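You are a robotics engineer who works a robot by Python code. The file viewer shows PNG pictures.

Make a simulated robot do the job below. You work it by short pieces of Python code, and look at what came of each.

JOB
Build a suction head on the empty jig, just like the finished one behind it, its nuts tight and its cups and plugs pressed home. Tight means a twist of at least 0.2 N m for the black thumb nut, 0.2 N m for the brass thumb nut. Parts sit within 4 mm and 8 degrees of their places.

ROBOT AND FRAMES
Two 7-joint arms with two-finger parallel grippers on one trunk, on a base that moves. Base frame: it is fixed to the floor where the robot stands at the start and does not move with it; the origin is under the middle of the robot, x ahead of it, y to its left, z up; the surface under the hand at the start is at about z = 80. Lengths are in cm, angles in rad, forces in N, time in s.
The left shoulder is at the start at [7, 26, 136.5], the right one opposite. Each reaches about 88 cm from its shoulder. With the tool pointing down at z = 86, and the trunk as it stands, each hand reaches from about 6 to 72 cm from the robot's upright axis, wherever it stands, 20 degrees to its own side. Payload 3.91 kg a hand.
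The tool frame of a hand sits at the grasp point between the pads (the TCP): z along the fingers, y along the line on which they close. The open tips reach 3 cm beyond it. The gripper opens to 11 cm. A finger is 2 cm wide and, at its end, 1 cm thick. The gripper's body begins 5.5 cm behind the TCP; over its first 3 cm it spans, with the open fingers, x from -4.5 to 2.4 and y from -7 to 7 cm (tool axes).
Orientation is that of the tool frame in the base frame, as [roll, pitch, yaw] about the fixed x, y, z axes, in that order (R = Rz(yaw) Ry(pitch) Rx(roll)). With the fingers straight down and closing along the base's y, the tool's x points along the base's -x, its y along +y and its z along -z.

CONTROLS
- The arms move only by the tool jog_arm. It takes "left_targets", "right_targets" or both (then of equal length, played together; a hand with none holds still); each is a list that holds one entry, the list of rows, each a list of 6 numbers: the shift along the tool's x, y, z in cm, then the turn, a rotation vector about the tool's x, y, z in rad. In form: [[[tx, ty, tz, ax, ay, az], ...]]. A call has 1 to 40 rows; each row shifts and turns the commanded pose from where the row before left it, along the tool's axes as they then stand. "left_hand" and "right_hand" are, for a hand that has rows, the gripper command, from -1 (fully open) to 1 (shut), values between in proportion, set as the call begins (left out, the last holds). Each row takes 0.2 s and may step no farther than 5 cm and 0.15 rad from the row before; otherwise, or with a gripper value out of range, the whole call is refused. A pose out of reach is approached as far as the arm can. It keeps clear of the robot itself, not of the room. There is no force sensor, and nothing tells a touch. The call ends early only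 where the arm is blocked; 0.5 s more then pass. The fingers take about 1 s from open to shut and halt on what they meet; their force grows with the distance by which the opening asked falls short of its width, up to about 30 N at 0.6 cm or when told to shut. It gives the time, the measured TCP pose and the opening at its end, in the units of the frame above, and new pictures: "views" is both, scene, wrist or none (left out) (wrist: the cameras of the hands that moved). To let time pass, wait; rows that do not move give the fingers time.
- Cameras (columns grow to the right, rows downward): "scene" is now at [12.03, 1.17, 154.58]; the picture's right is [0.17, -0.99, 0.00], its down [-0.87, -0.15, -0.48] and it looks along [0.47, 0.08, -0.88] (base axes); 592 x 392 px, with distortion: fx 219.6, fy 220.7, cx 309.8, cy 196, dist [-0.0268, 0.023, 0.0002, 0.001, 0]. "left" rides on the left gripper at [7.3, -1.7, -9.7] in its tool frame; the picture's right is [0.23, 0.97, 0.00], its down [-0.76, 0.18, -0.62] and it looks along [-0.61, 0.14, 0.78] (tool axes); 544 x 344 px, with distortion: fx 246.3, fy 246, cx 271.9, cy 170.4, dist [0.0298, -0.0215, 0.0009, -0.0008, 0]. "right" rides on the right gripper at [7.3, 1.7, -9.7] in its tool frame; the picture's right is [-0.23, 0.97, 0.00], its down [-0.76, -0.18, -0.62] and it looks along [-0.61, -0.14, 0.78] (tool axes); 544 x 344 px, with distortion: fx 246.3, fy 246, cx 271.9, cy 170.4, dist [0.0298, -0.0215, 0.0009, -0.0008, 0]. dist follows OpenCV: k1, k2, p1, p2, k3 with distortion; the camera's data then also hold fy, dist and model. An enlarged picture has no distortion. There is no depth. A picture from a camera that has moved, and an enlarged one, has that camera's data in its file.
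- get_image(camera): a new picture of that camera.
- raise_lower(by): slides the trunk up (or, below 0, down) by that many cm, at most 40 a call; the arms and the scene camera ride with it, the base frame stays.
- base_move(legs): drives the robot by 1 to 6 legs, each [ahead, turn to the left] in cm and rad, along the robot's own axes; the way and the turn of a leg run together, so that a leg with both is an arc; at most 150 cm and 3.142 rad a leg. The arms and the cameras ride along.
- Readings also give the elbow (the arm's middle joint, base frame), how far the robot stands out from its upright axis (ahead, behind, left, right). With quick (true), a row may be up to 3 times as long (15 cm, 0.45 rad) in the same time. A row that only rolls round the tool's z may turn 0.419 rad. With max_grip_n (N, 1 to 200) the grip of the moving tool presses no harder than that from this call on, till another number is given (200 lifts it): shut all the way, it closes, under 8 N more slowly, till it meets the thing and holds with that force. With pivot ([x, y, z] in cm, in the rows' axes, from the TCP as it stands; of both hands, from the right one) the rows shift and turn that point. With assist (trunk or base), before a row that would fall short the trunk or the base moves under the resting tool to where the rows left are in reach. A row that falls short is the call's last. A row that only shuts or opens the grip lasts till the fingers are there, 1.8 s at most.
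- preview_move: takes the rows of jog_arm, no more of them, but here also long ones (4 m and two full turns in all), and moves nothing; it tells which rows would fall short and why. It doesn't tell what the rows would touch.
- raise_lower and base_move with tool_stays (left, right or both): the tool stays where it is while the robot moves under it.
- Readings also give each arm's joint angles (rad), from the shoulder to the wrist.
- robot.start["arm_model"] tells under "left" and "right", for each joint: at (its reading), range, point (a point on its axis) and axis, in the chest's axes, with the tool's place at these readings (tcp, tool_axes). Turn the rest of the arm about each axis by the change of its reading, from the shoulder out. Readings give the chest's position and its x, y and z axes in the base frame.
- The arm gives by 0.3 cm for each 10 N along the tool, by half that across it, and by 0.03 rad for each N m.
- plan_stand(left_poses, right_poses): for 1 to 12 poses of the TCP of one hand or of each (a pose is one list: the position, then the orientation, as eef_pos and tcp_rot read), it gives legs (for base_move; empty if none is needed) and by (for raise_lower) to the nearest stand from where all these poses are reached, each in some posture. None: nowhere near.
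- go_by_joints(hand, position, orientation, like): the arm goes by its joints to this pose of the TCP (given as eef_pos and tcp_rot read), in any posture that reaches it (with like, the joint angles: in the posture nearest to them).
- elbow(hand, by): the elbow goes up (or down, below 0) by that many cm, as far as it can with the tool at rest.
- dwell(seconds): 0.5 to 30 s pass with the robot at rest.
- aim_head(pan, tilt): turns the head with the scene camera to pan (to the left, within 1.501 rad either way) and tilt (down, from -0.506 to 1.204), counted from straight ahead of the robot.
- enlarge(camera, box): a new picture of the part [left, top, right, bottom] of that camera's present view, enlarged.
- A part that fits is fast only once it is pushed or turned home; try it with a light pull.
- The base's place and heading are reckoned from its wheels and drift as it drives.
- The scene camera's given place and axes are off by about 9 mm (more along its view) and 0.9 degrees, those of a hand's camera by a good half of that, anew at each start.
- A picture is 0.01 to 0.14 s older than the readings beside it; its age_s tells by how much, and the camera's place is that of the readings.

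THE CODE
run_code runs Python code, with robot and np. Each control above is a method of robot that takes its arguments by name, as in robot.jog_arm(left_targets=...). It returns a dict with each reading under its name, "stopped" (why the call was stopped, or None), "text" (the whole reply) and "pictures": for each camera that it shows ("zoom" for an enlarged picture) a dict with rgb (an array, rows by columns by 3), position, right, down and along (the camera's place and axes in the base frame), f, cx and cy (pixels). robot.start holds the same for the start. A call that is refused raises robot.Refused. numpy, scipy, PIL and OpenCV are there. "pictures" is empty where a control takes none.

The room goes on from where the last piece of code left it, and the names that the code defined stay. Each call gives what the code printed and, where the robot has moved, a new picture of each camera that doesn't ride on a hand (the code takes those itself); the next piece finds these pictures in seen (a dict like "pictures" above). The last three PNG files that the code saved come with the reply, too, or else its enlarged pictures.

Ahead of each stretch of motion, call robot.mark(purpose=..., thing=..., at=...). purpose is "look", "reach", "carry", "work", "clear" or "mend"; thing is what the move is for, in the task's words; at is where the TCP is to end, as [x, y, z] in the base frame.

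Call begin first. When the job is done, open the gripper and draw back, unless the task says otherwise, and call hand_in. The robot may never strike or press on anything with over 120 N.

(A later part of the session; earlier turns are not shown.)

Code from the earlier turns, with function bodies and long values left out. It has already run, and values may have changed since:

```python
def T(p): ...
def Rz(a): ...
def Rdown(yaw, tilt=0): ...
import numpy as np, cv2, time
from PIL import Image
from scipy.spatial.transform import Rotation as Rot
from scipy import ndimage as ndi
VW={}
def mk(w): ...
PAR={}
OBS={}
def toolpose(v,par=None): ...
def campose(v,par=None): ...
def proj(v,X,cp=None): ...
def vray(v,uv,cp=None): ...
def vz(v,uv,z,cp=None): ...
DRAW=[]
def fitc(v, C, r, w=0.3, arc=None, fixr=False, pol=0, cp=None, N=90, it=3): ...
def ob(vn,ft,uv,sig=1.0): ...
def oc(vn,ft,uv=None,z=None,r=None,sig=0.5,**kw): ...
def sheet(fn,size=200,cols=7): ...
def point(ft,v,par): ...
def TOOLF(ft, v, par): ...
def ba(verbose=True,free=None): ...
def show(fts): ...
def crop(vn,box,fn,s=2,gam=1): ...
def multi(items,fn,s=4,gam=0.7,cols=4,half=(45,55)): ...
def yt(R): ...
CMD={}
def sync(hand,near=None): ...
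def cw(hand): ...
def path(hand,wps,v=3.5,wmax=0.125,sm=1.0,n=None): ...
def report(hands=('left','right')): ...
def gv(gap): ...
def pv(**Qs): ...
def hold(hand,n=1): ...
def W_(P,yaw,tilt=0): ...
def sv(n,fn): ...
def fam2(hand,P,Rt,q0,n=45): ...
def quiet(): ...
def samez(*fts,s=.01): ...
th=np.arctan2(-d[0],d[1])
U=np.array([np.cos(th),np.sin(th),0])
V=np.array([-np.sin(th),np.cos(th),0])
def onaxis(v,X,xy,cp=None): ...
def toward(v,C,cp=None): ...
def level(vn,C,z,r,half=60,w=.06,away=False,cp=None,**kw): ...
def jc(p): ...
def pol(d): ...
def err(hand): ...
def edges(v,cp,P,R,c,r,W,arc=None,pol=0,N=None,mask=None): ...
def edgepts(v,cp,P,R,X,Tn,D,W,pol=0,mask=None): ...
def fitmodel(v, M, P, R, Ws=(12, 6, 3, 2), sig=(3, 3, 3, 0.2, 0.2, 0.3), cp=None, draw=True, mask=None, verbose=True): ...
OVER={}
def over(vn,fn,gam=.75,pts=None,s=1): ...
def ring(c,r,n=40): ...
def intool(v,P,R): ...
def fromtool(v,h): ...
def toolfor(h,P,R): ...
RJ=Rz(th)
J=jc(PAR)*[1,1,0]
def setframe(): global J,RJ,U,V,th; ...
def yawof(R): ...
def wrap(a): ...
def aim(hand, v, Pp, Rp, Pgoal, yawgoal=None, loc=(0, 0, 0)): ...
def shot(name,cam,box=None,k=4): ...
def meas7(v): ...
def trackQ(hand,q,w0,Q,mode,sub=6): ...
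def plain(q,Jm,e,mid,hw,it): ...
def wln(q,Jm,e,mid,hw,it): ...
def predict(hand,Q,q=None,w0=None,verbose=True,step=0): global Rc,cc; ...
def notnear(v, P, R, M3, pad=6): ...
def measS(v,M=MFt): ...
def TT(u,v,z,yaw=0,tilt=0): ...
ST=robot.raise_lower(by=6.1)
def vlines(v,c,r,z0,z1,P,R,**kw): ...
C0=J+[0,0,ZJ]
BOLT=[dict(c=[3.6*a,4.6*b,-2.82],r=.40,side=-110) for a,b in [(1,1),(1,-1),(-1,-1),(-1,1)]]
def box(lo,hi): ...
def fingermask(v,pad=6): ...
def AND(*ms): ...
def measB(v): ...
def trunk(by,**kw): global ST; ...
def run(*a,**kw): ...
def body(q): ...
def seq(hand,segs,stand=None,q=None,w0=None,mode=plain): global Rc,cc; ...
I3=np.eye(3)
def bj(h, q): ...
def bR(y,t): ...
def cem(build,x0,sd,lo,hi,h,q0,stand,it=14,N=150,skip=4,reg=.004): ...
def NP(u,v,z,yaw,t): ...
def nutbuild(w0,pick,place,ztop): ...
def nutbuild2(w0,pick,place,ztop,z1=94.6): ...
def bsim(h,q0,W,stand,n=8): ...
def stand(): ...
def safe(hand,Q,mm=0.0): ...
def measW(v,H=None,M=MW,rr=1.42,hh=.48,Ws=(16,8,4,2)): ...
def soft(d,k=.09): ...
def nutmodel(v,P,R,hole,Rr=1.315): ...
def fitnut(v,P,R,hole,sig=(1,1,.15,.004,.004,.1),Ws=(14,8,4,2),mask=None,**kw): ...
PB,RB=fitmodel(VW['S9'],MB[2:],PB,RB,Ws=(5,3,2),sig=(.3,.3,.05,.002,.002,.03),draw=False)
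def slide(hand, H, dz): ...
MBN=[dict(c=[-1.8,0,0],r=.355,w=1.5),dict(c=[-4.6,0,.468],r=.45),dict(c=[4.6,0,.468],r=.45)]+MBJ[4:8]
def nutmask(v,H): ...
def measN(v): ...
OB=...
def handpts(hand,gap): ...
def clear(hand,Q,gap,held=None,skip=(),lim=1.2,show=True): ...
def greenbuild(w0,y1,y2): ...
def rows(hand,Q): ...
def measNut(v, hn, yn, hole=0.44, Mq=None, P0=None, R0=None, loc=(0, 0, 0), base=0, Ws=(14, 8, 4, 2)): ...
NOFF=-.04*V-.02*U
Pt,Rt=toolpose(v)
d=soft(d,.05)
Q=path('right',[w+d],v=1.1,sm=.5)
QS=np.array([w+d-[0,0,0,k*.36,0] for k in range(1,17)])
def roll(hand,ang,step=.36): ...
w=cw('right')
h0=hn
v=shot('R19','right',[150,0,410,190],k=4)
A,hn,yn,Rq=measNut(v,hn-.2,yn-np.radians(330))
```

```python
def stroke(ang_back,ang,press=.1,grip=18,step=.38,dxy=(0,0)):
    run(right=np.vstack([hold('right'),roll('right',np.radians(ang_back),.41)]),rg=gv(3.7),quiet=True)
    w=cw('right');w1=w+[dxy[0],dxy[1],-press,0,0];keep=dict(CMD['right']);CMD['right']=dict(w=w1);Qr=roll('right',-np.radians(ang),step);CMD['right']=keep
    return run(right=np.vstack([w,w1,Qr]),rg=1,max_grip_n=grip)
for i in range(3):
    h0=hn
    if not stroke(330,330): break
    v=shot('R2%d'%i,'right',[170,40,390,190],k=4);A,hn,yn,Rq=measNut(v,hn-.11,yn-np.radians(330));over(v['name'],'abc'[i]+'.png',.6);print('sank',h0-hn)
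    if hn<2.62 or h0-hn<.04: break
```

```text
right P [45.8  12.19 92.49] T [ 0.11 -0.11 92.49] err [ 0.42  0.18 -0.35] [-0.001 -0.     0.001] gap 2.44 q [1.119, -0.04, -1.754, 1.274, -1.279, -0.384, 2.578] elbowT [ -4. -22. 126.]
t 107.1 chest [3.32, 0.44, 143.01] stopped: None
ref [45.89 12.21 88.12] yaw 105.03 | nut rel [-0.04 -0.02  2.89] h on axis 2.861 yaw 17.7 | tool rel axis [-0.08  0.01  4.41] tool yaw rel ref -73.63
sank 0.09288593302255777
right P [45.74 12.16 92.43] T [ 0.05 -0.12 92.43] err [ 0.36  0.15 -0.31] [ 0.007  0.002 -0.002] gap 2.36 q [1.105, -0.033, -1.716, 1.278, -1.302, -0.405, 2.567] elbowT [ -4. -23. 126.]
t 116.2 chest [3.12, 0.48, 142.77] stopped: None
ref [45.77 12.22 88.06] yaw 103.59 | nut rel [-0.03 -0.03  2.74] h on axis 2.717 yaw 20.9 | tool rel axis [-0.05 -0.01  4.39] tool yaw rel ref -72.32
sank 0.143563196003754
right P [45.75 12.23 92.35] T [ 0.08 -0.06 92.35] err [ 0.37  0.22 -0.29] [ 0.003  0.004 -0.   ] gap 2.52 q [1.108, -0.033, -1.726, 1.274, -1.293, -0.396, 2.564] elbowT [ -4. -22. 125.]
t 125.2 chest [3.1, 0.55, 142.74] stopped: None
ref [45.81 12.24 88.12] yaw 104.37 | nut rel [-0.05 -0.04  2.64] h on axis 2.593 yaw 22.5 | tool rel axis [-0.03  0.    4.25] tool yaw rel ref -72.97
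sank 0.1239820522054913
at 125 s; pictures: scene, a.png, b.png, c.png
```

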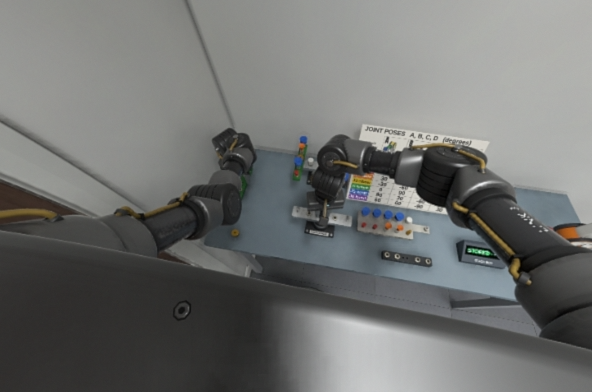

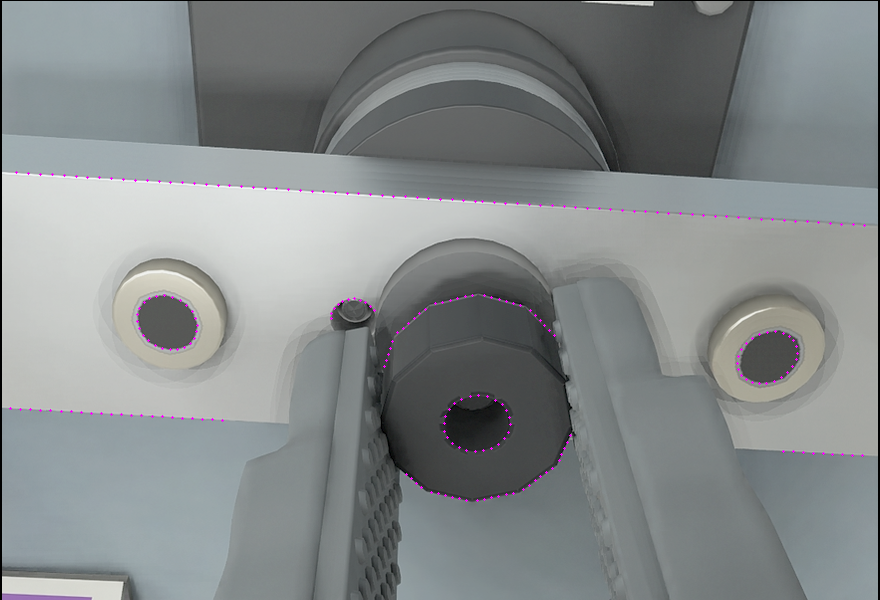

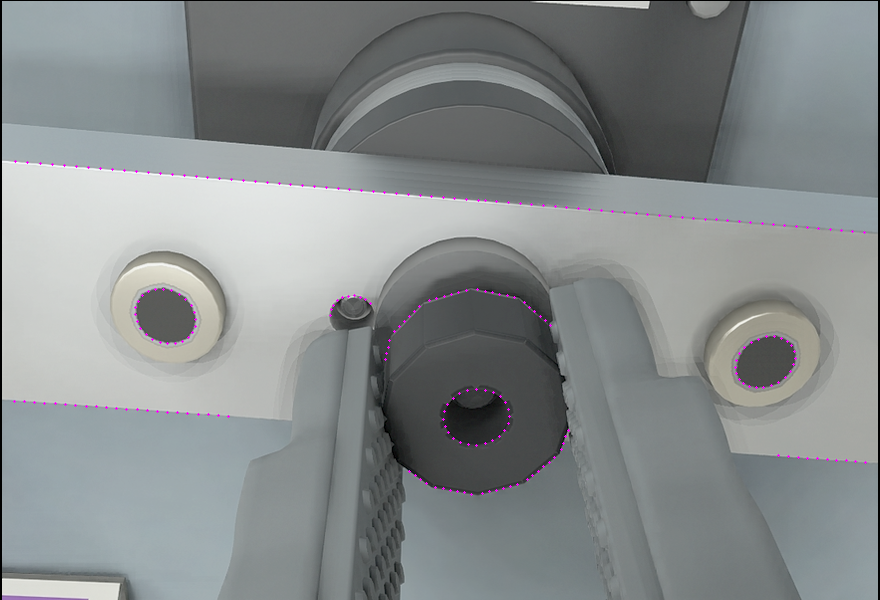

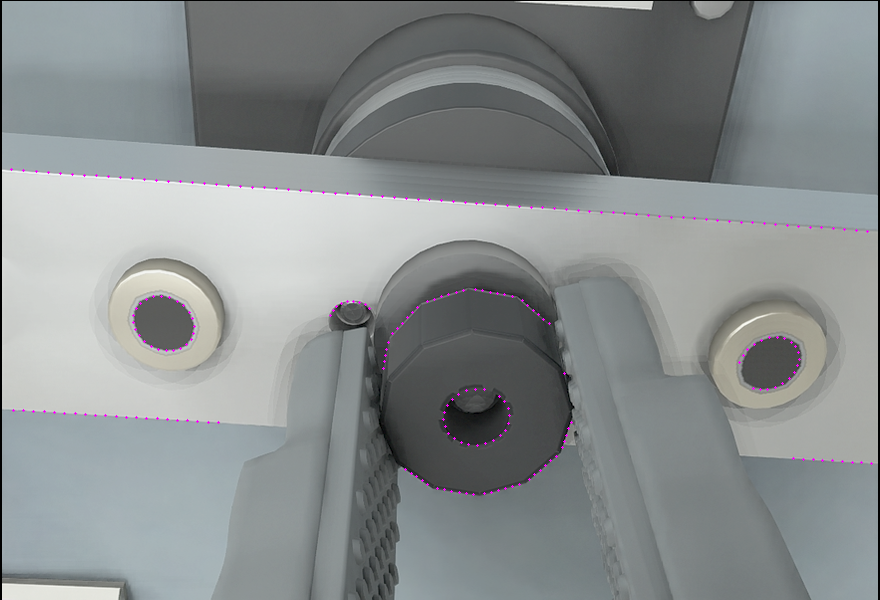

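```python
def nutcheck(name,hguess,yguess,hole=.44,**kw):
    v=shot(name,'right',[170,40,390,190],k=4);A,hn,yn,Rq=measNut(v,hguess,yguess,hole,**kw);Pt,Rt=toolpose(v)
    lag=Rot.from_matrix(Rt@CMD['right']['R'].T).as_rotvec()[2]
    print('   nut yaw in hand %.1f (15 = flats on pads), hand yaw lag %.4f, gap %.2f'%(np.degrees(yn-yt(Rt)[0])%30,lag,v['gap']));return A,hn,yn,Rq,lag
print('in hand before',np.degrees(yn-yt(toolpose(v)[1])[0])%30)
stroke(335,180,press=.08)
A,hn,yn,Rq,lag=nutcheck('R23',hn-.06,yn-np.radians(180));over('R23','a.png',.6)
for i in range(2):
    if lag>.007: break
    run(right=roll('right',-np.radians(75),.27),quiet=True)
    A,hn,yn,Rq,lag=nutcheck('R2%d'%(4+i),hn-.03,yn-np.radians(75));over('R2%d'%(4+i),'bc'[i]+'.png',.6)
report(['right'])
```

```text
in hand before 21.13290223729669
right P [45.72 12.19 92.43] T [ 0.04 -0.09 92.43] err [ 0.34  0.18 -0.13] [ 0.004 -0.005  0.   ] gap 2.47 q [1.145, -0.045, -1.812, 1.29, -1.236, -0.353, -0.103] elbowT [ -3. -22. 127.]
t 133.3 chest [3.16, 0.48, 142.98] stopped: None
ref [45.69 12.23 88.14] yaw 103.55 | nut rel [ 0.   -0.07  2.68] h on axis 2.665 yaw 26.4 | tool rel axis [ 0.02 -0.04  4.3 ] tool yaw rel ref 82.96
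   nut yaw in hand 19.9 (15 = flats on pads), hand yaw lag 0.0019, gap 2.47
ref [45.73 12.29 88.12] yaw 103.41 | nut rel [-0.04 -0.01  2.61] h on axis 2.675 yaw 17.1 | tool rel axis [ 0.02 -0.12  4.24] tool yaw rel ref 8.14
   nut yaw in hand 25.6 (15 = flats on pads), hand yaw lag 0.0028, gap 2.47
ref [45.76 12.15 88.06] yaw 103.11 | nut rel [-0.05 -0.01  2.62] h on axis 2.595 yaw 7.4 | tool rel axis [-0.11 -0.01  4.31] tool yaw rel ref -66.26
   nut yaw in hand 0.6 (15 = flats on pads), hand yaw lag 0.0078, gap 2.44
right P [45.61 12.16 92.32] T [-0.08 -0.09 92.32] err [ 0.23  0.15 -0.24] [ 0.    -0.001  0.007] gap 2.44 q [1.103, -0.037, -1.721, 1.272, -1.3, -0.408, 2.471] elbowT [ -4. -23. 125.]
t 136.8 chest [3.07, 0.42, 142.82] stopped: None
at 137 s; pictures: scene, a.png, b.png, c.png
```

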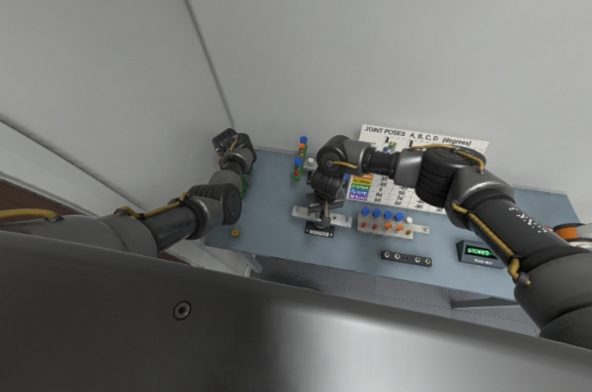

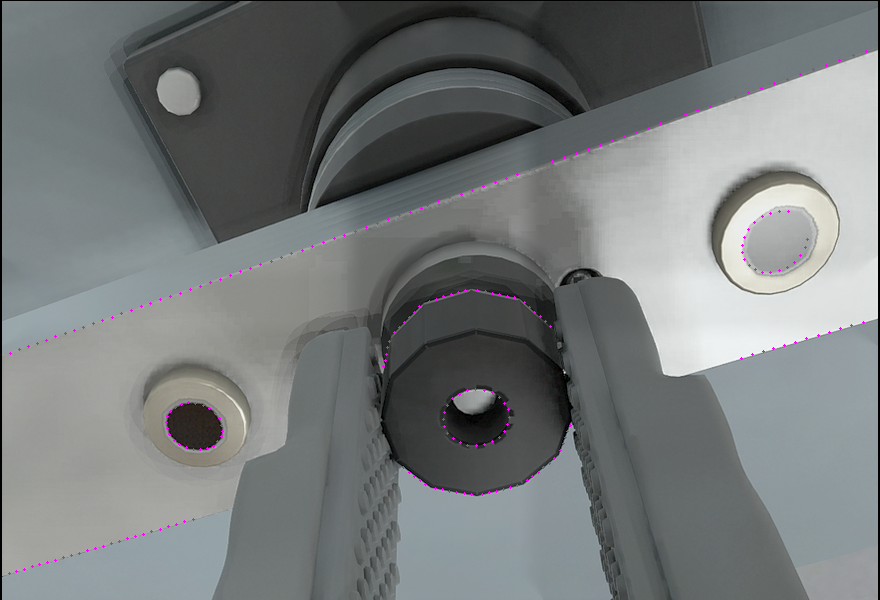

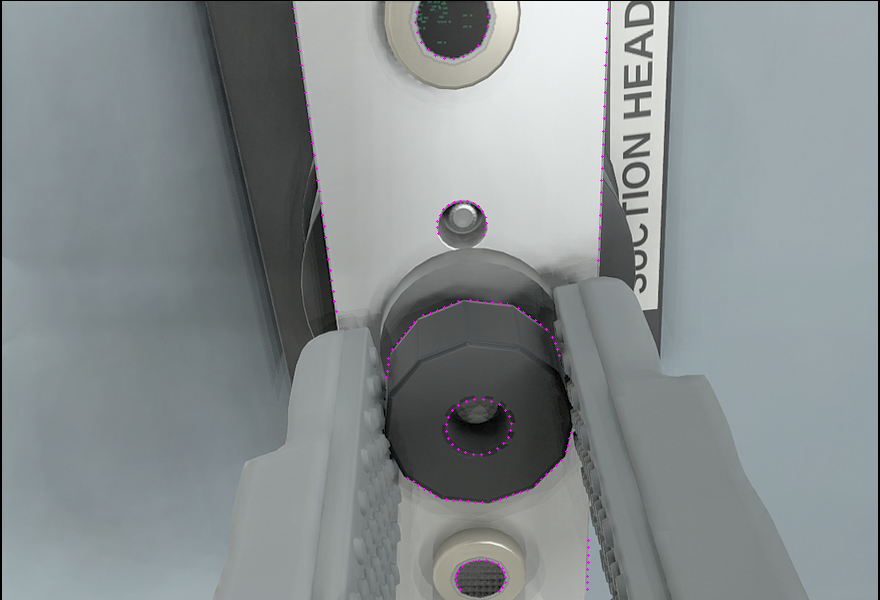

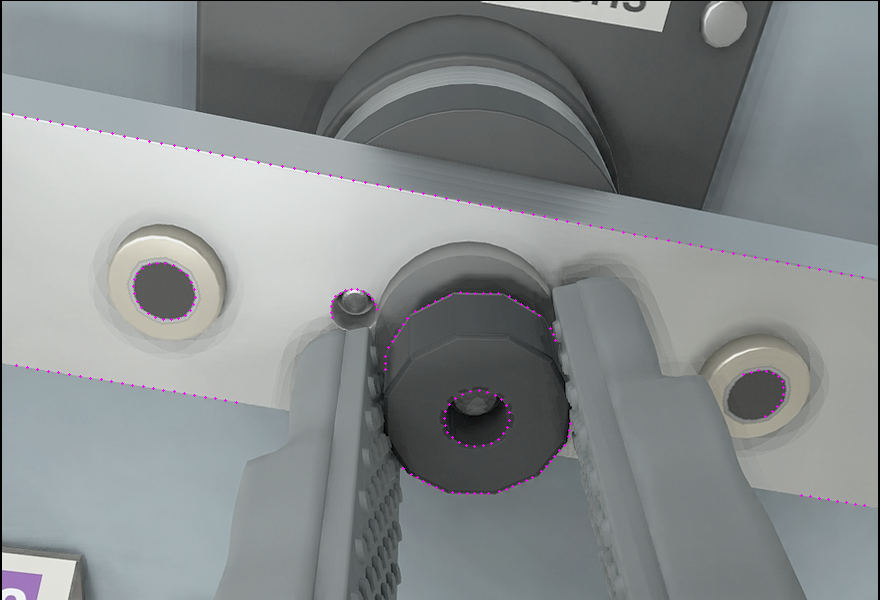

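```python
multi([(n,(477,415)) for n in ['R20','R21','R22','R23','R24','R25']],'a.png',s=5,half=(50,45),cols=3,gam=.4)
v=shot('R25z','right',[255,115,325,170],k=6);crop('R25z',[0,0,v['rgb'].shape[1],v['rgb'].shape[0]],'b.png',2,.45)
for vn,a,b,c in [('S0',(624,207),(657,235),(553,237)),('S1',(620,254),(645,285),(543,269))]:
    oc(vn,'s_nut',a,90.5,.44,w=.4);oc(vn,'s_dh',b,88.0,.35,w=.4)
DRAW.clear()
for vn in ['S0','S1']:
    v_=VW[vn];H=vz(v_,(OBS[vn,'s_dh'][0]*v_['f']+v_['cx'],OBS[vn,'s_dh'][1]*v_['f']+v_['cy']),88.0)+1.8*V
    print(T(H),onaxis(v_,vz(v_,(OBS[vn,'s_nut'][0]*v_['f']+v_['cx'],OBS[vn,'s_nut'][1]*v_['f']+v_['cy']),90.5),H))
for k in [k for k in OBS if k[1] in('s_nut','s_dh')]: del OBS[k]
```

```text
S0 s_nut [65.9  20.97 90.5 ] r 0.429 q 0.26
S0 s_dh [66.24 19.17 88.  ] r 0.318 q 0.23
S1 s_nut [65.88 20.95 90.5 ] r 0.434 q 0.24
S1 s_dh [66.22 19.15 88.  ] r 0.316 q 0.26
[21.6737  2.9961 88.    ] (np.float64(90.66949920993213), np.float64(0.01318270611499829))
[21.6521  2.984  88.    ] (np.float64(90.66868969483201), np.float64(0.014525219604651462))
at 137 s; pictures: a.png, b.png
```

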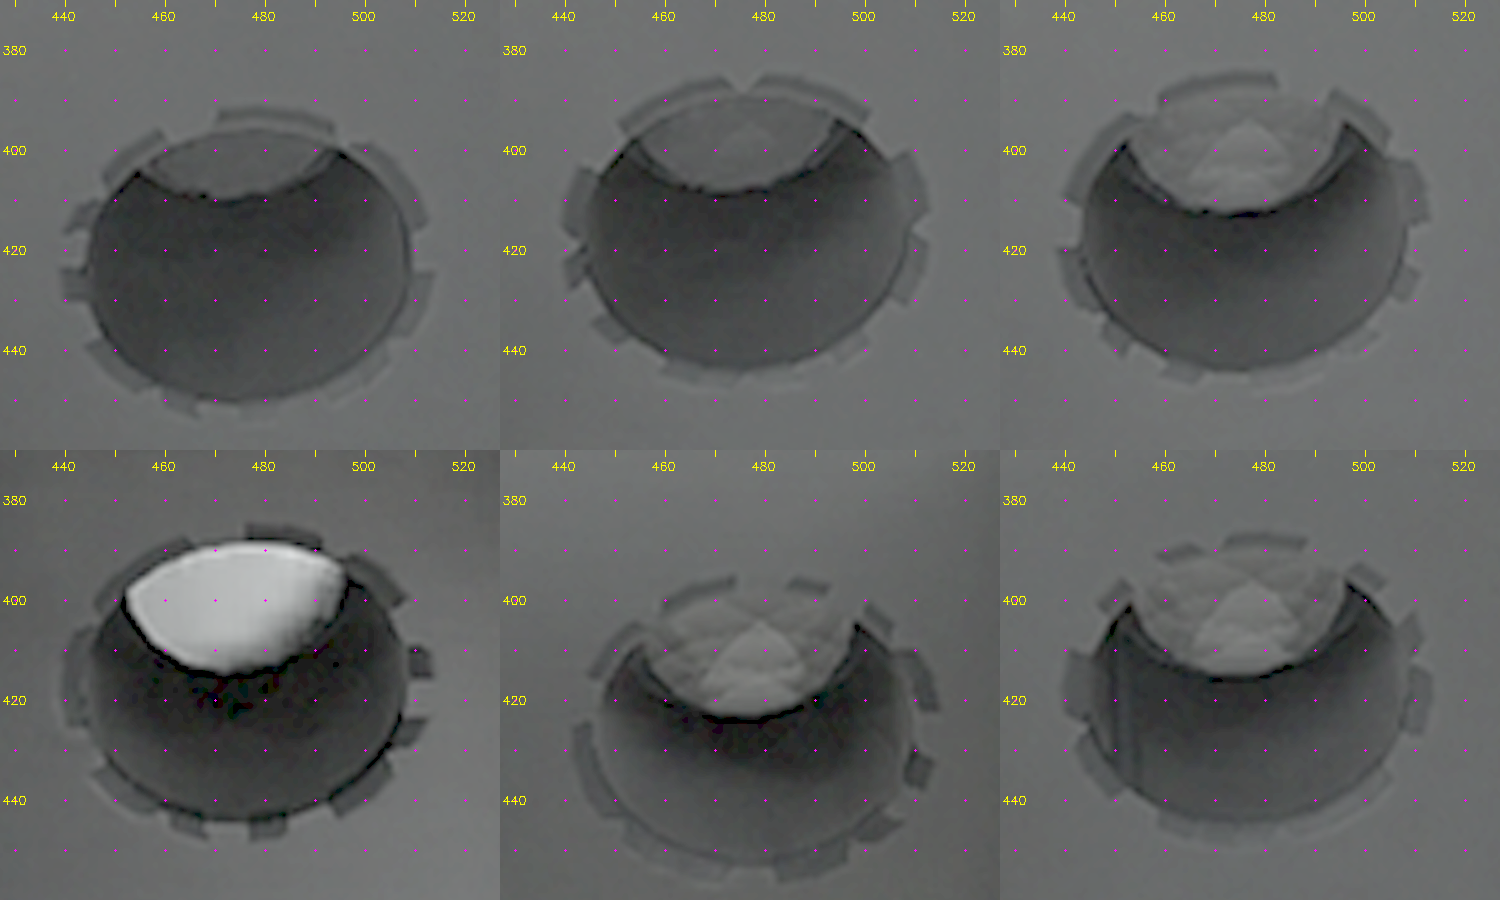

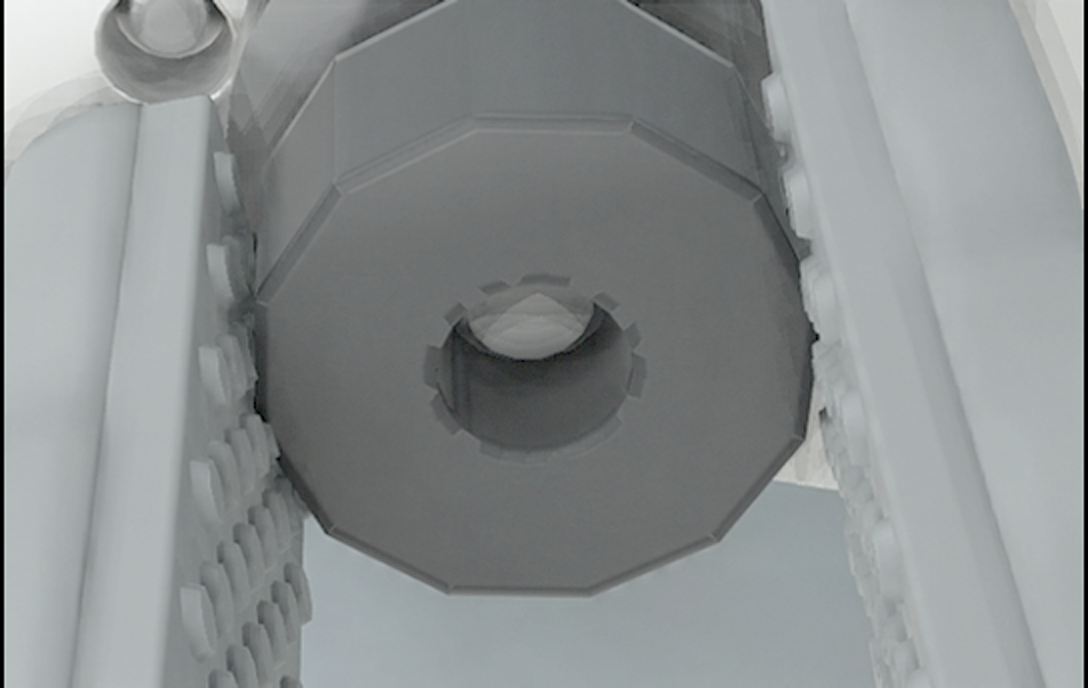

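```python
def rimprofile(vn,hole=.44,h=2.6,dr=(.025,.045)):
    v=VW[vn];Pt,Rt=toolpose(v);C=Pt+Rt@[0,0,1.68];C,r,q=fitc(v,C,hole,w=.35,pol=1,arc=None);DRAW.clear()
    an=np.radians(np.arange(360));g_=v['rgb'].astype(np.float32).mean(2)
    def samp(r): uv=proj(v,C+r*np.stack([np.cos(an),np.sin(an),0*an],1)).astype(np.float32);return cv2.remap(g_,uv[None,:,0],uv[None,:,1],cv2.INTER_LINEAR)[0]
    strip=np.array([samp(x) for x in np.linspace(hole-.08,hole+.16,30)]);return strip/ strip[-4:].mean(0)
names=['R19','R20','R21','R22','R23','R24','R25'];S_=[rimprofile(n) for n in names]
im=np.vstack([np.vstack([np.clip((s-.5)/.7,0,1)*255,np.zeros((3,360))]) for s in S_]).astype(np.uint8)
Image.fromarray(cv2.resize(im,None,fx=4,fy=3,interpolation=cv2.INTER_CUBIC)).save('a.png')
P_=[np.clip(s[13:18].mean(0),.6,1.05) for s in S_];P_=[p-ndi.gaussian_filter1d(p,14,mode='wrap') for p in P_]
for i in range(1,len(names)):
    c=np.array([np.corrcoef(np.roll(P_[i-1],-k),P_[i])[0,1] for k in range(360)]);o=np.argsort(-c);pk=[k for k in o if c[k]>=c[k-1] and c[k]>=c[(k+1)%360]][:3];print(names[i],'clockwise by',[(int(k),round(c[k],2)) for k in pk])
```

```text
R20 clockwise by [(331, np.float64(0.9)), (61, np.float64(0.53)), (240, np.float64(0.43))]
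R21 clockwise by [(323, np.float64(0.61)), (233, np.float64(0.33)), (208, np.float64(0.24))]
R22 clockwise by [(330, np.float64(0.76)), (246, np.float64(0.3)), (2, np.float64(0.27))]
R23 clockwise by [(178, np.float64(0.45)), (174, np.float64(0.44)), (91, np.float64(0.39))]
R24 clockwise by [(154, np.float64(0.32)), (124, np.float64(0.25)), (356, np.float64(0.25))]
R25 clockwise by [(184, np.float64(0.41)), (219, np.float64(0.33)), (288, np.float64(0.33))]
at 137 s; pictures: a.png
```

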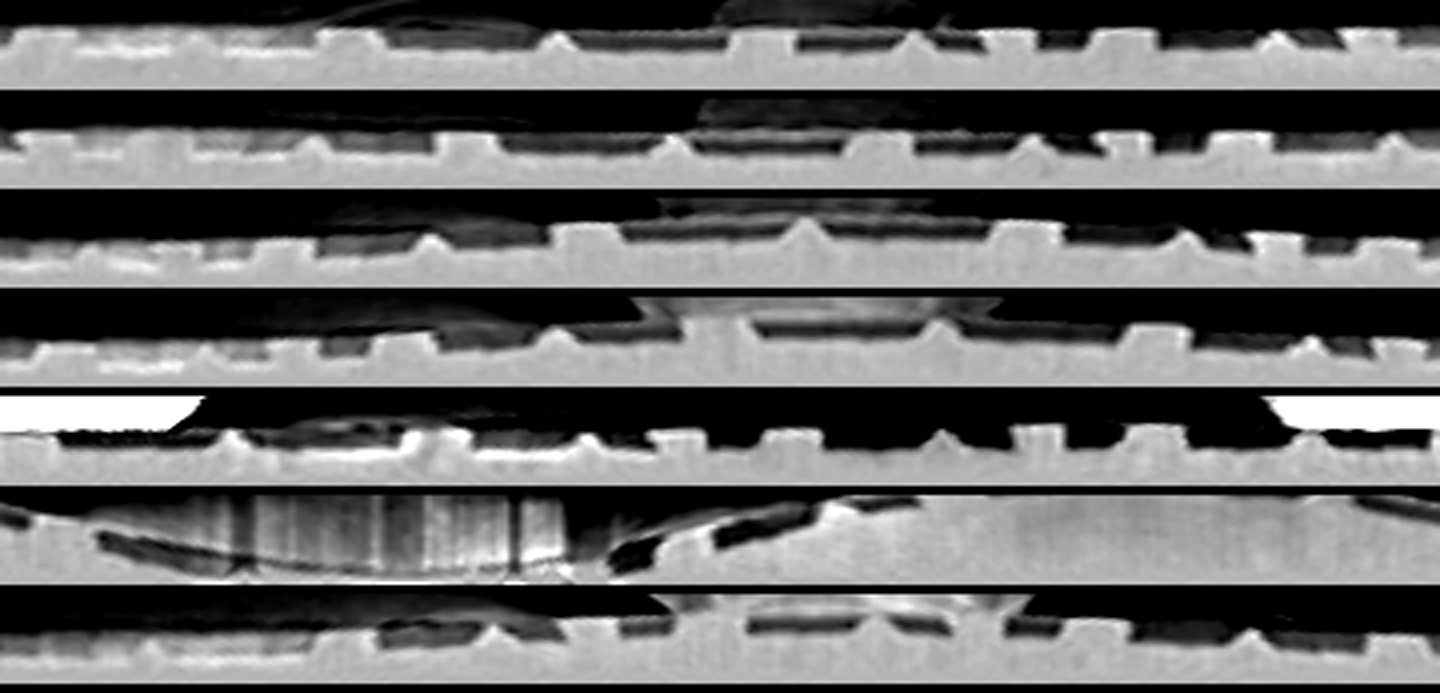

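```python
def visyaw(v):
    # yaw of the tool against the jig's plate, from the picture
    mk_=AND(notnear(v,PB,RB,box([-10.6,-2,-1.5],[10.6,2,0]),8),fingermask(v))
    Pq,Rq=fitmodel(v,BOLT,C0,RJ,Ws=(16,8,4,2),sig=(.4,.4,.3,.002,.002,.02),mask=mk_,draw=False,verbose=False);Pt,Rt=toolpose(v)
    return wrap(yt(Rt)[0]-(yawof(Rq)-th)-v['cmd'][3])
v=shot('R25b','right',[150,0,410,110],k=4);print('lag now',visyaw(v),'free-running',visyaw(VW['R19']),visyaw(VW['R17']))
back=60+(np.degrees(yn-yt(toolpose(VW['R25'])[1])[0])-15+15)%30-15;print(back)
run(right=np.vstack([hold('right'),roll('right',np.radians(back),.41)]),rg=gv(3.7),quiet=True)
run(right=np.vstack([hold('right',1),roll('right',-np.radians(12),.11)]),rg=1,max_grip_n=200)
v=shot('R26','right',[150,0,410,190],k=4);A,hn,yn1,Rq=measNut(v,2.6,yn);print('in hand',np.degrees(yn1-yt(toolpose(v)[1])[0])%30,'lag',visyaw(v));over('R26','a.png',.6)
run(right=roll('right',-np.radians(38),.11))
v=shot('R27','right',[150,0,410,190],k=4);A,hn,yn2,Rq=measNut(v,2.6,yn1-.1);print('in hand',np.degrees(yn2-yt(toolpose(v)[1])[0])%30,'lag',visyaw(v));over('R27','b.png',.6)
multi([(n,p) for n,p in [('R25',(477,417)),('R26',(557,577)),('R27',(557,577))]],'c.png',s=5,half=(50,45),cols=3,gam=.4)
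```

```text
lag now 0.010503111548284316 free-running 0.0006483503577530136 -0.005439835385148584
45.5705417049638
right P [45.53 12.22 92.07] T [-0.14 -0.01 92.07] err [ 0.15  0.21 -0.49] [-0.001 -0.     0.014] gap 2.42 q [1.155, -0.052, -1.833, 1.285, -1.225, -0.33, 1.923] elbowT [ -3. -22. 127.]
t 139.4 chest [3.1, 0.39, 142.9] stopped: None
ref [45.68 12.3  87.89] yaw 104.43 | nut rel [-0.01 -0.03  2.72] h on axis 2.739 yaw 27.5 | tool rel axis [-0.04 -0.11  4.21] tool yaw rel ref -33.64
in hand 16.691967598140494 lag 0.01830695915138314
right P [45.69 12.2  92.03] T [ 0.01 -0.07 92.03] err [ 0.31  0.19 -0.53] [0.001 0.001 0.012] gap 2.47 q [1.093, -0.035, -1.705, 1.26, -1.306, -0.419, 2.527] elbowT [ -4. -22. 125.]
t 141.4 chest [3.15, 0.59, 142.72] stopped: None
ref [45.73 12.21 88.03] yaw 102.65 | nut rel [-0.02 -0.02  2.59] h on axis 2.593 yaw 27.7 | tool rel axis [-0.01  0.03  4.09] tool yaw rel ref -70.03
in hand 25.114143968094083 lag 0.01728967363222811
at 141 s; pictures: scene, a.png, b.png, c.png
```

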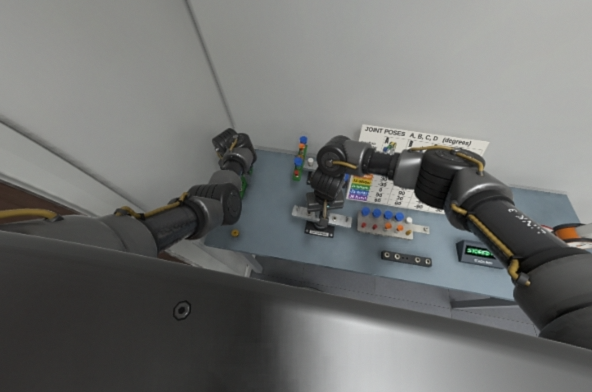

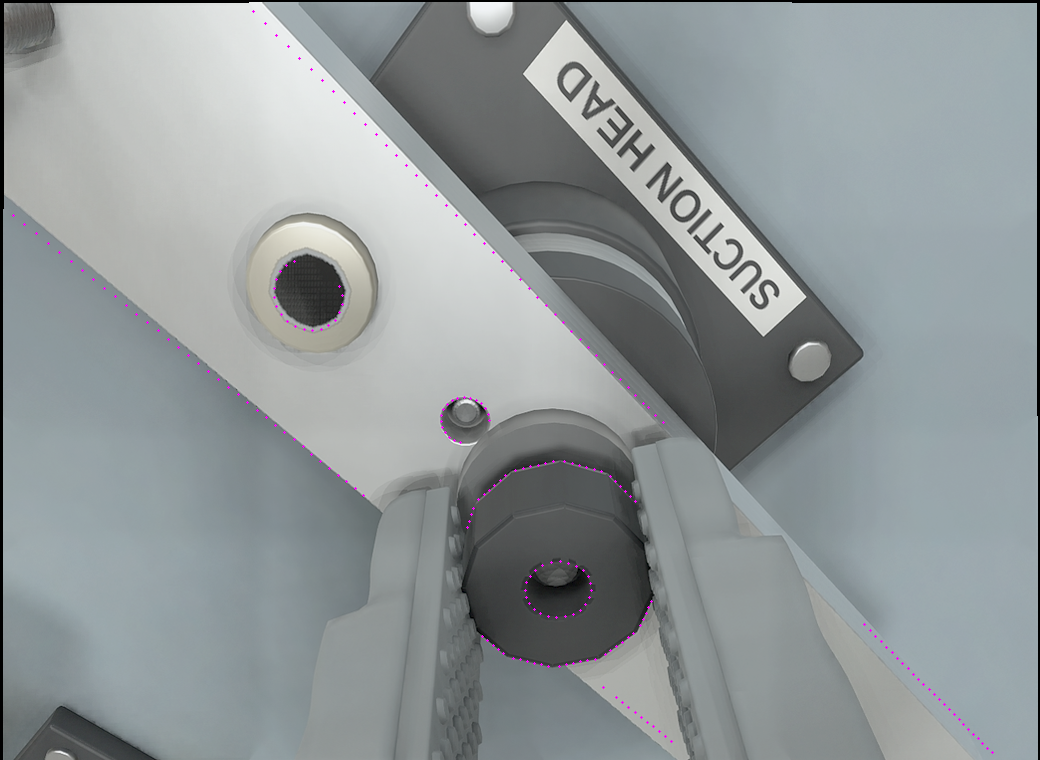

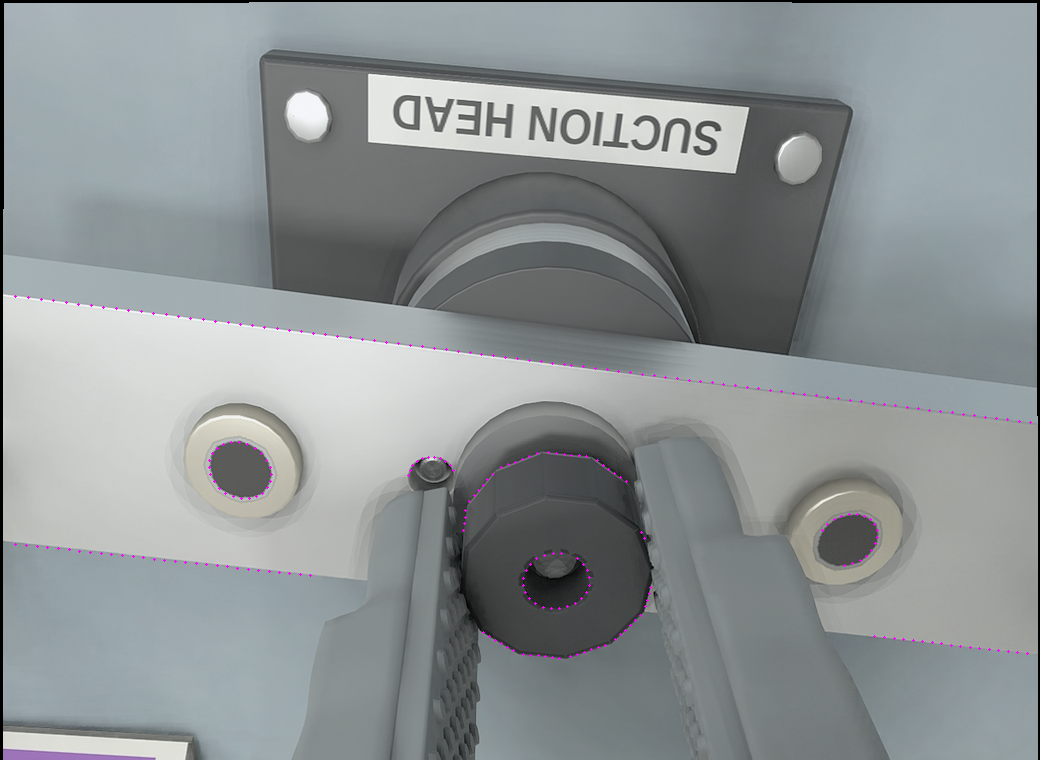

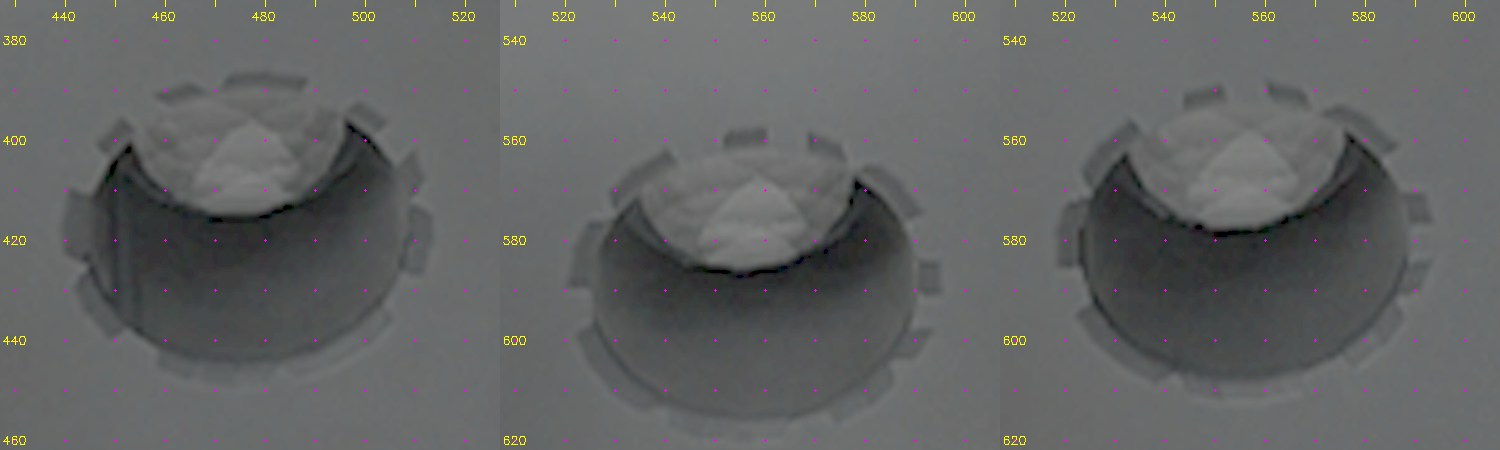

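```python
run(right=roll('right',np.radians(3.3),.03))
v=shot('R28','right',[150,0,410,190],k=4);RB=Rz(np.radians(104.3));A,hn,yn3,Rq=measNut(v,2.6,yn2+.04);print('in hand',np.degrees(yn3-yt(toolpose(v)[1])[0])%30,'lag',visyaw(v));over('R28','a.png',.6)
v=VW['L23']
MG=[dict(c=[0,0,0],r=.345),dict(c=[1.4,0,0],r=.295)]+[dict(c=[x,0,.468],r=.45) for x in (-7.2,-3.6,3.6,7.2)]
Pg,Rg=fitmodel(v,MG,PAR['p_g_c'],Rz(th+np.pi),Ws=(16,8,4,2),sig=(1,1,.3,.005,.005,.05))
for s in (1,-1):
    X,n,E=edgepts(v,campose(v),Pg,Rg,np.array([[x,1.3*s,0] for x in np.linspace(-6,7,10)]),np.array([[1,0,0.]]*10),np.array([[0,s,0.]]*10),9)
    print(np.array([(Rg.T@(vz(v,e_,Pg[2])-Pg))[1] for e_ in E]).round(3))
print(Rg.T@(vz(v,(300,866),Pg[2])-Pg));over('L23','b.png')
```

```text
right P [45.72 12.23 92.03] T [ 0.05 -0.05 92.03] err [ 0.34  0.22 -0.53] [-0.006 -0.002 -0.004] gap 2.47 q [1.096, -0.042, -1.714, 1.255, -1.306, -0.414, 2.491] elbowT [ -4. -22. 125.]
t 142.6 chest [3.17, 0.59, 142.71] stopped: None
ref [45.8  12.23 88.  ] yaw 105.15 | nut rel [-0.04 -0.    2.63] h on axis 2.607 yaw 0.2 | tool rel axis [-0.05  0.05  4.15] tool yaw rel ref -70.10
in hand 25.1153318572768 lag 0.0011813621741350033
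fit L23 P [48.204 48.726 81.518] rpy [   0.02    0.05 -164.57] sd [0.024 0.012 0.045 0.005 0.004 0.001] 24:-0.5/0.7 24:-0.2/0.4 0:0.0/0.0 24:0.1/0.5 24:0.0/0.4 24:-0.0/0.2
[1.246 1.426 1.44  1.465 1.466 1.466 1.464 1.465]
[-1.314 -1.408 -1.224 -1.342 -1.447 -1.455 -1.449 -1.474 -1.473 -1.473]
[8.7416 0.1205 0.007 ]
at 143 s; pictures: scene, a.png, b.png
```

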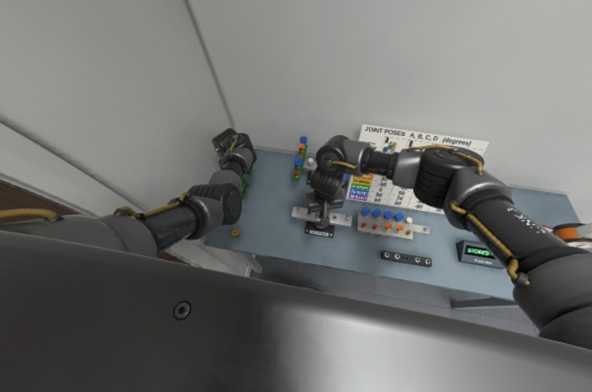

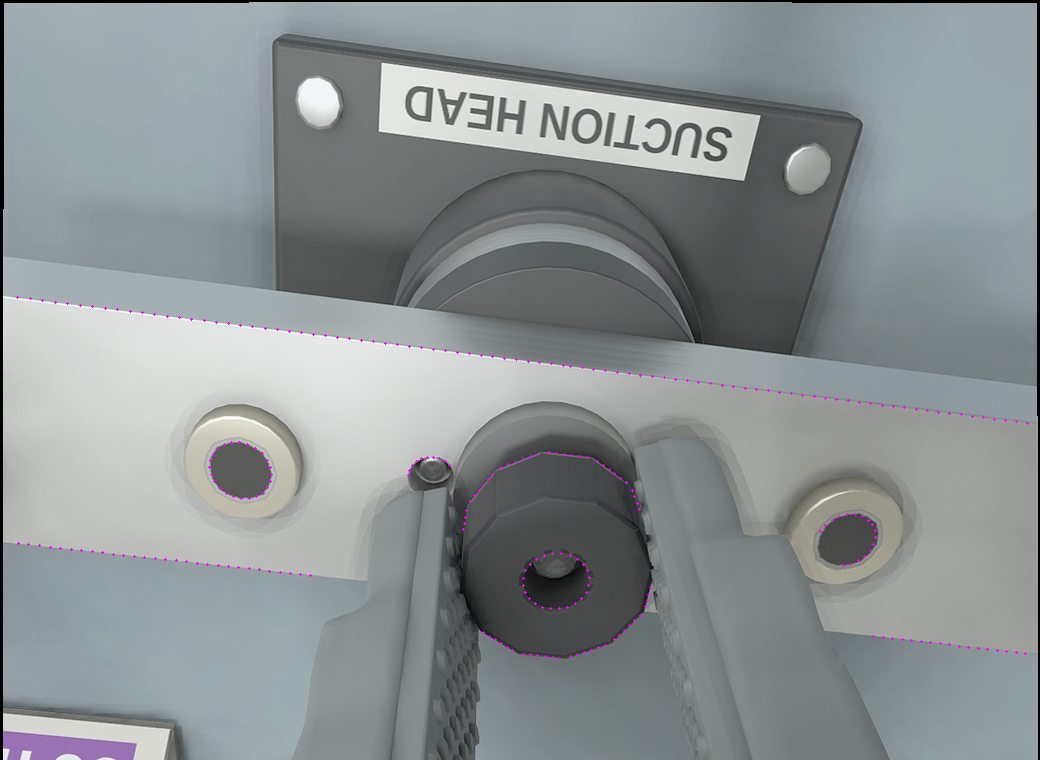

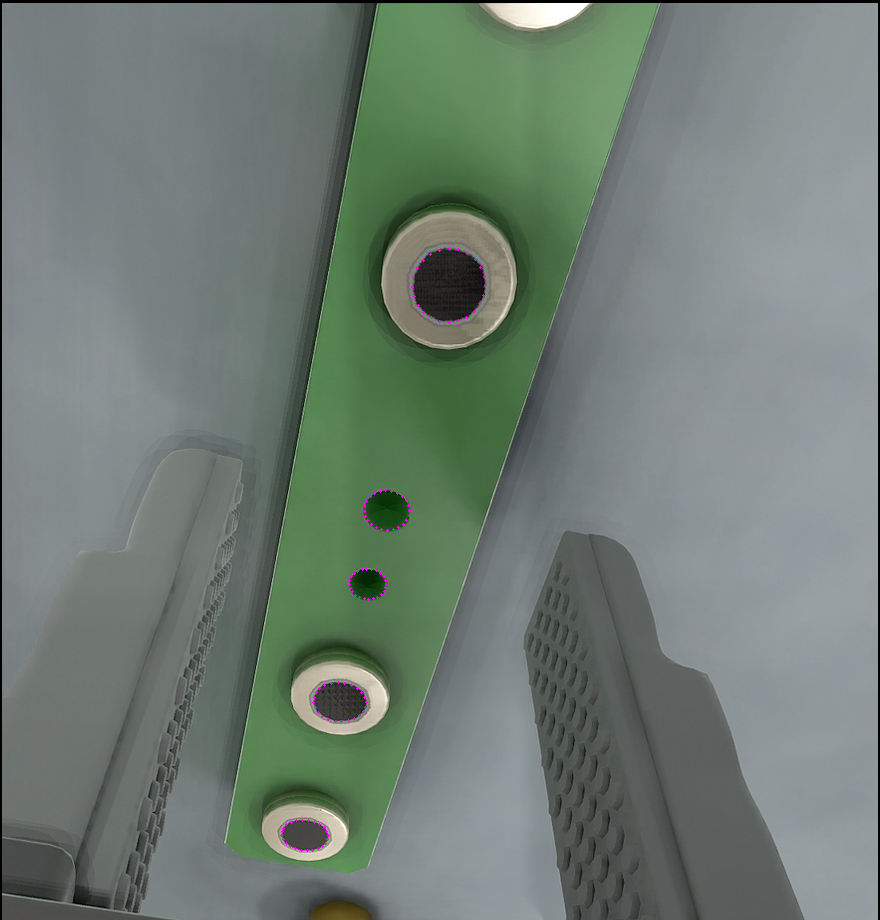

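```python
RB=Rz(np.radians(105.15));PB=np.r_[PB[:2]*0+(J+[.06,.03,0])[:2],88.02];OB['nutC']=('c',0,0,1.32,90.65)
MG=[dict(c=[0,0,0],r=.35),dict(c=[1.4,0,0],r=.3)]+[dict(c=[x,0,.468],r=.45) for x in (-7.2,-3.6,3.6,7.2)]+[dict(a=[a,1.48*s,0],b=[b,1.48*s,0],n=[0,s,0],w=.5) for s in (1,-1) for a,b in [(-7,-2),(3.5,8)]]
vL=VW['L23'];Pg,Rg=fitmodel(vL,MG,Pg,Rg,Ws=(5,3,2),sig=(1,1,.3,.005,.005,.05),draw=False)
Pt,Rt=toolpose(vL);wl=cw('left');t_=wl[4];G=Pg+[0,0,-1.5+3.3]-1.8*np.sin(t_)*np.array([np.cos(wl[3]),np.sin(wl[3]),0]);wl[:3]+=G-Pt;wl[3]+=wrap(yawof(Rg)-yt(Rt)[0]);print(G-Pt,wl-cw('left'))
QL=path('left',[wl],v=1.1,sm=.5)
kc=PAR['p_k_c'].copy();d=PAR['p_k1']-PAR['p_k4'];yk=np.arctan2(d[1],d[0]);print(T(kc),np.degrees(yk))
w=cw('right');er=np.array([.25,.15,-.35])
QR=path('right',[w+[0,0,3.6,0,0],TT(-4,-14,95.5,50),W_(kc+[0,0,7]-er,yk),W_(kc+[0,0,4.2]-er,yk)],v=[2,3.5,3.5,1.6],wmax=.135);clear('right',QR,4.8)
if safe('right',QR) and safe('left',QL):
    robot.mark(purpose='clear',thing='black thumb nut',at=[float(a) for a in w[:3]+[0,0,3.6]])
    run(right=hold('right'),rg=gv(4.8),quiet=True)
    robot.mark(purpose='reach',thing='green and black cross bars',at=[float(a) for a in G])
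    run(right=QR,left=np.vstack([hold('left',len(QR)-len(QL)),QL]))
    v=shot('L24','left',[170,0,390,230],k=3);Pg,Rg=fitmodel(v,MG,Pg,Rg,Ws=(12,6,3,2),sig=(1,1,.3,.005,.005,.05),mask=fingermask(v));over('L24','a.png');print(intool(v,Pg,Rg)[0])
    shot('R29','right',[170,0,390,230],k=4);sv('R29','b.png')
    shot('S10','scene',[280,140,370,235],k=6);sv('S10','c.png')
```

```text
fit L23 P [48.214 48.734 81.544] rpy [   0.01    0.18 -164.55] sd [0.022 0.012 0.042 0.005 0.004 0.001] 24:-0.3/0.5 24:-0.0/0.5 0:0.0/0.0 24:0.3/0.5 24:0.0/0.5 24:0.0/0.2 38:-1.6/1.6 36:0.6/0.7 33:-1.6/1.6 36:-1.6/1.6
[-0.0827  0.1179 -2.312 ] [-0.0827  0.1179 -2.312  -0.0027  0.    ]
[ -7.7788 -32.3217  81.5667] 105.66427535189942
  near: [('nutC', 1.07, 'row 1', 'hand')]
  model: wall,body,j6,j5,j4,j7 [ 1.    0.34  1.44 -0.01  0.5   0.34] end q [ 1.01  0.78 -1.91  1.74 -0.88 -0.5   0.83] elbow [-14. -51. 126.]
preview {'right': 16} every row is in reach
  model: wall,body,j6,j5,j4,j7 [0.19 0.21 0.61 0.51 0.51 0.76] end q [ 0.63 -0.03  0.32  0.69  0.78 -1.25  2.16] elbow [-12.  25. 114.]
preview {'left': 3} every row is in reach
left P [48.4  48.95 83.27] T [12.38 34.64 83.27] err [0.02 0.22 0.08] [ 0.003 -0.003  0.004] gap 4.38 q [0.632, -0.03, 0.325, 0.695, 0.792, -1.25, 2.154] elbowT [-12.  25. 114.]
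right P [ 46.87 -20.87  85.98] T [ -7.63 -32.26  85.98] err [ 0.37  0.24 -0.14] [-0.001 -0.003  0.   ] gap 4.78 q [1.115, 0.731, -2.098, 1.738, -0.773, -0.461, 0.89] elbowT [-12. -50. 128.]
t 147.9 chest [3.03, 0.36, 142.7] stopped: None
fit L24 P [48.204 48.768 81.584] rpy [   0.03    0.23 -164.63] sd [0.015 0.01  0.026 0.005 0.004 0.002] 24:-0.1/0.3 24:-0.1/0.2 7:-0.8/0.8 24:0.2/0.5 24:-0.4/0.5 0:0.0/0.0 40:-0.8/0.8 21:0.7/0.7 36:-1.7/1.7 21:-1.3/1.3
[-0.1074  0.0797  1.6867]
at 148 s; pictures: scene, a.png, b.png, c.png
```

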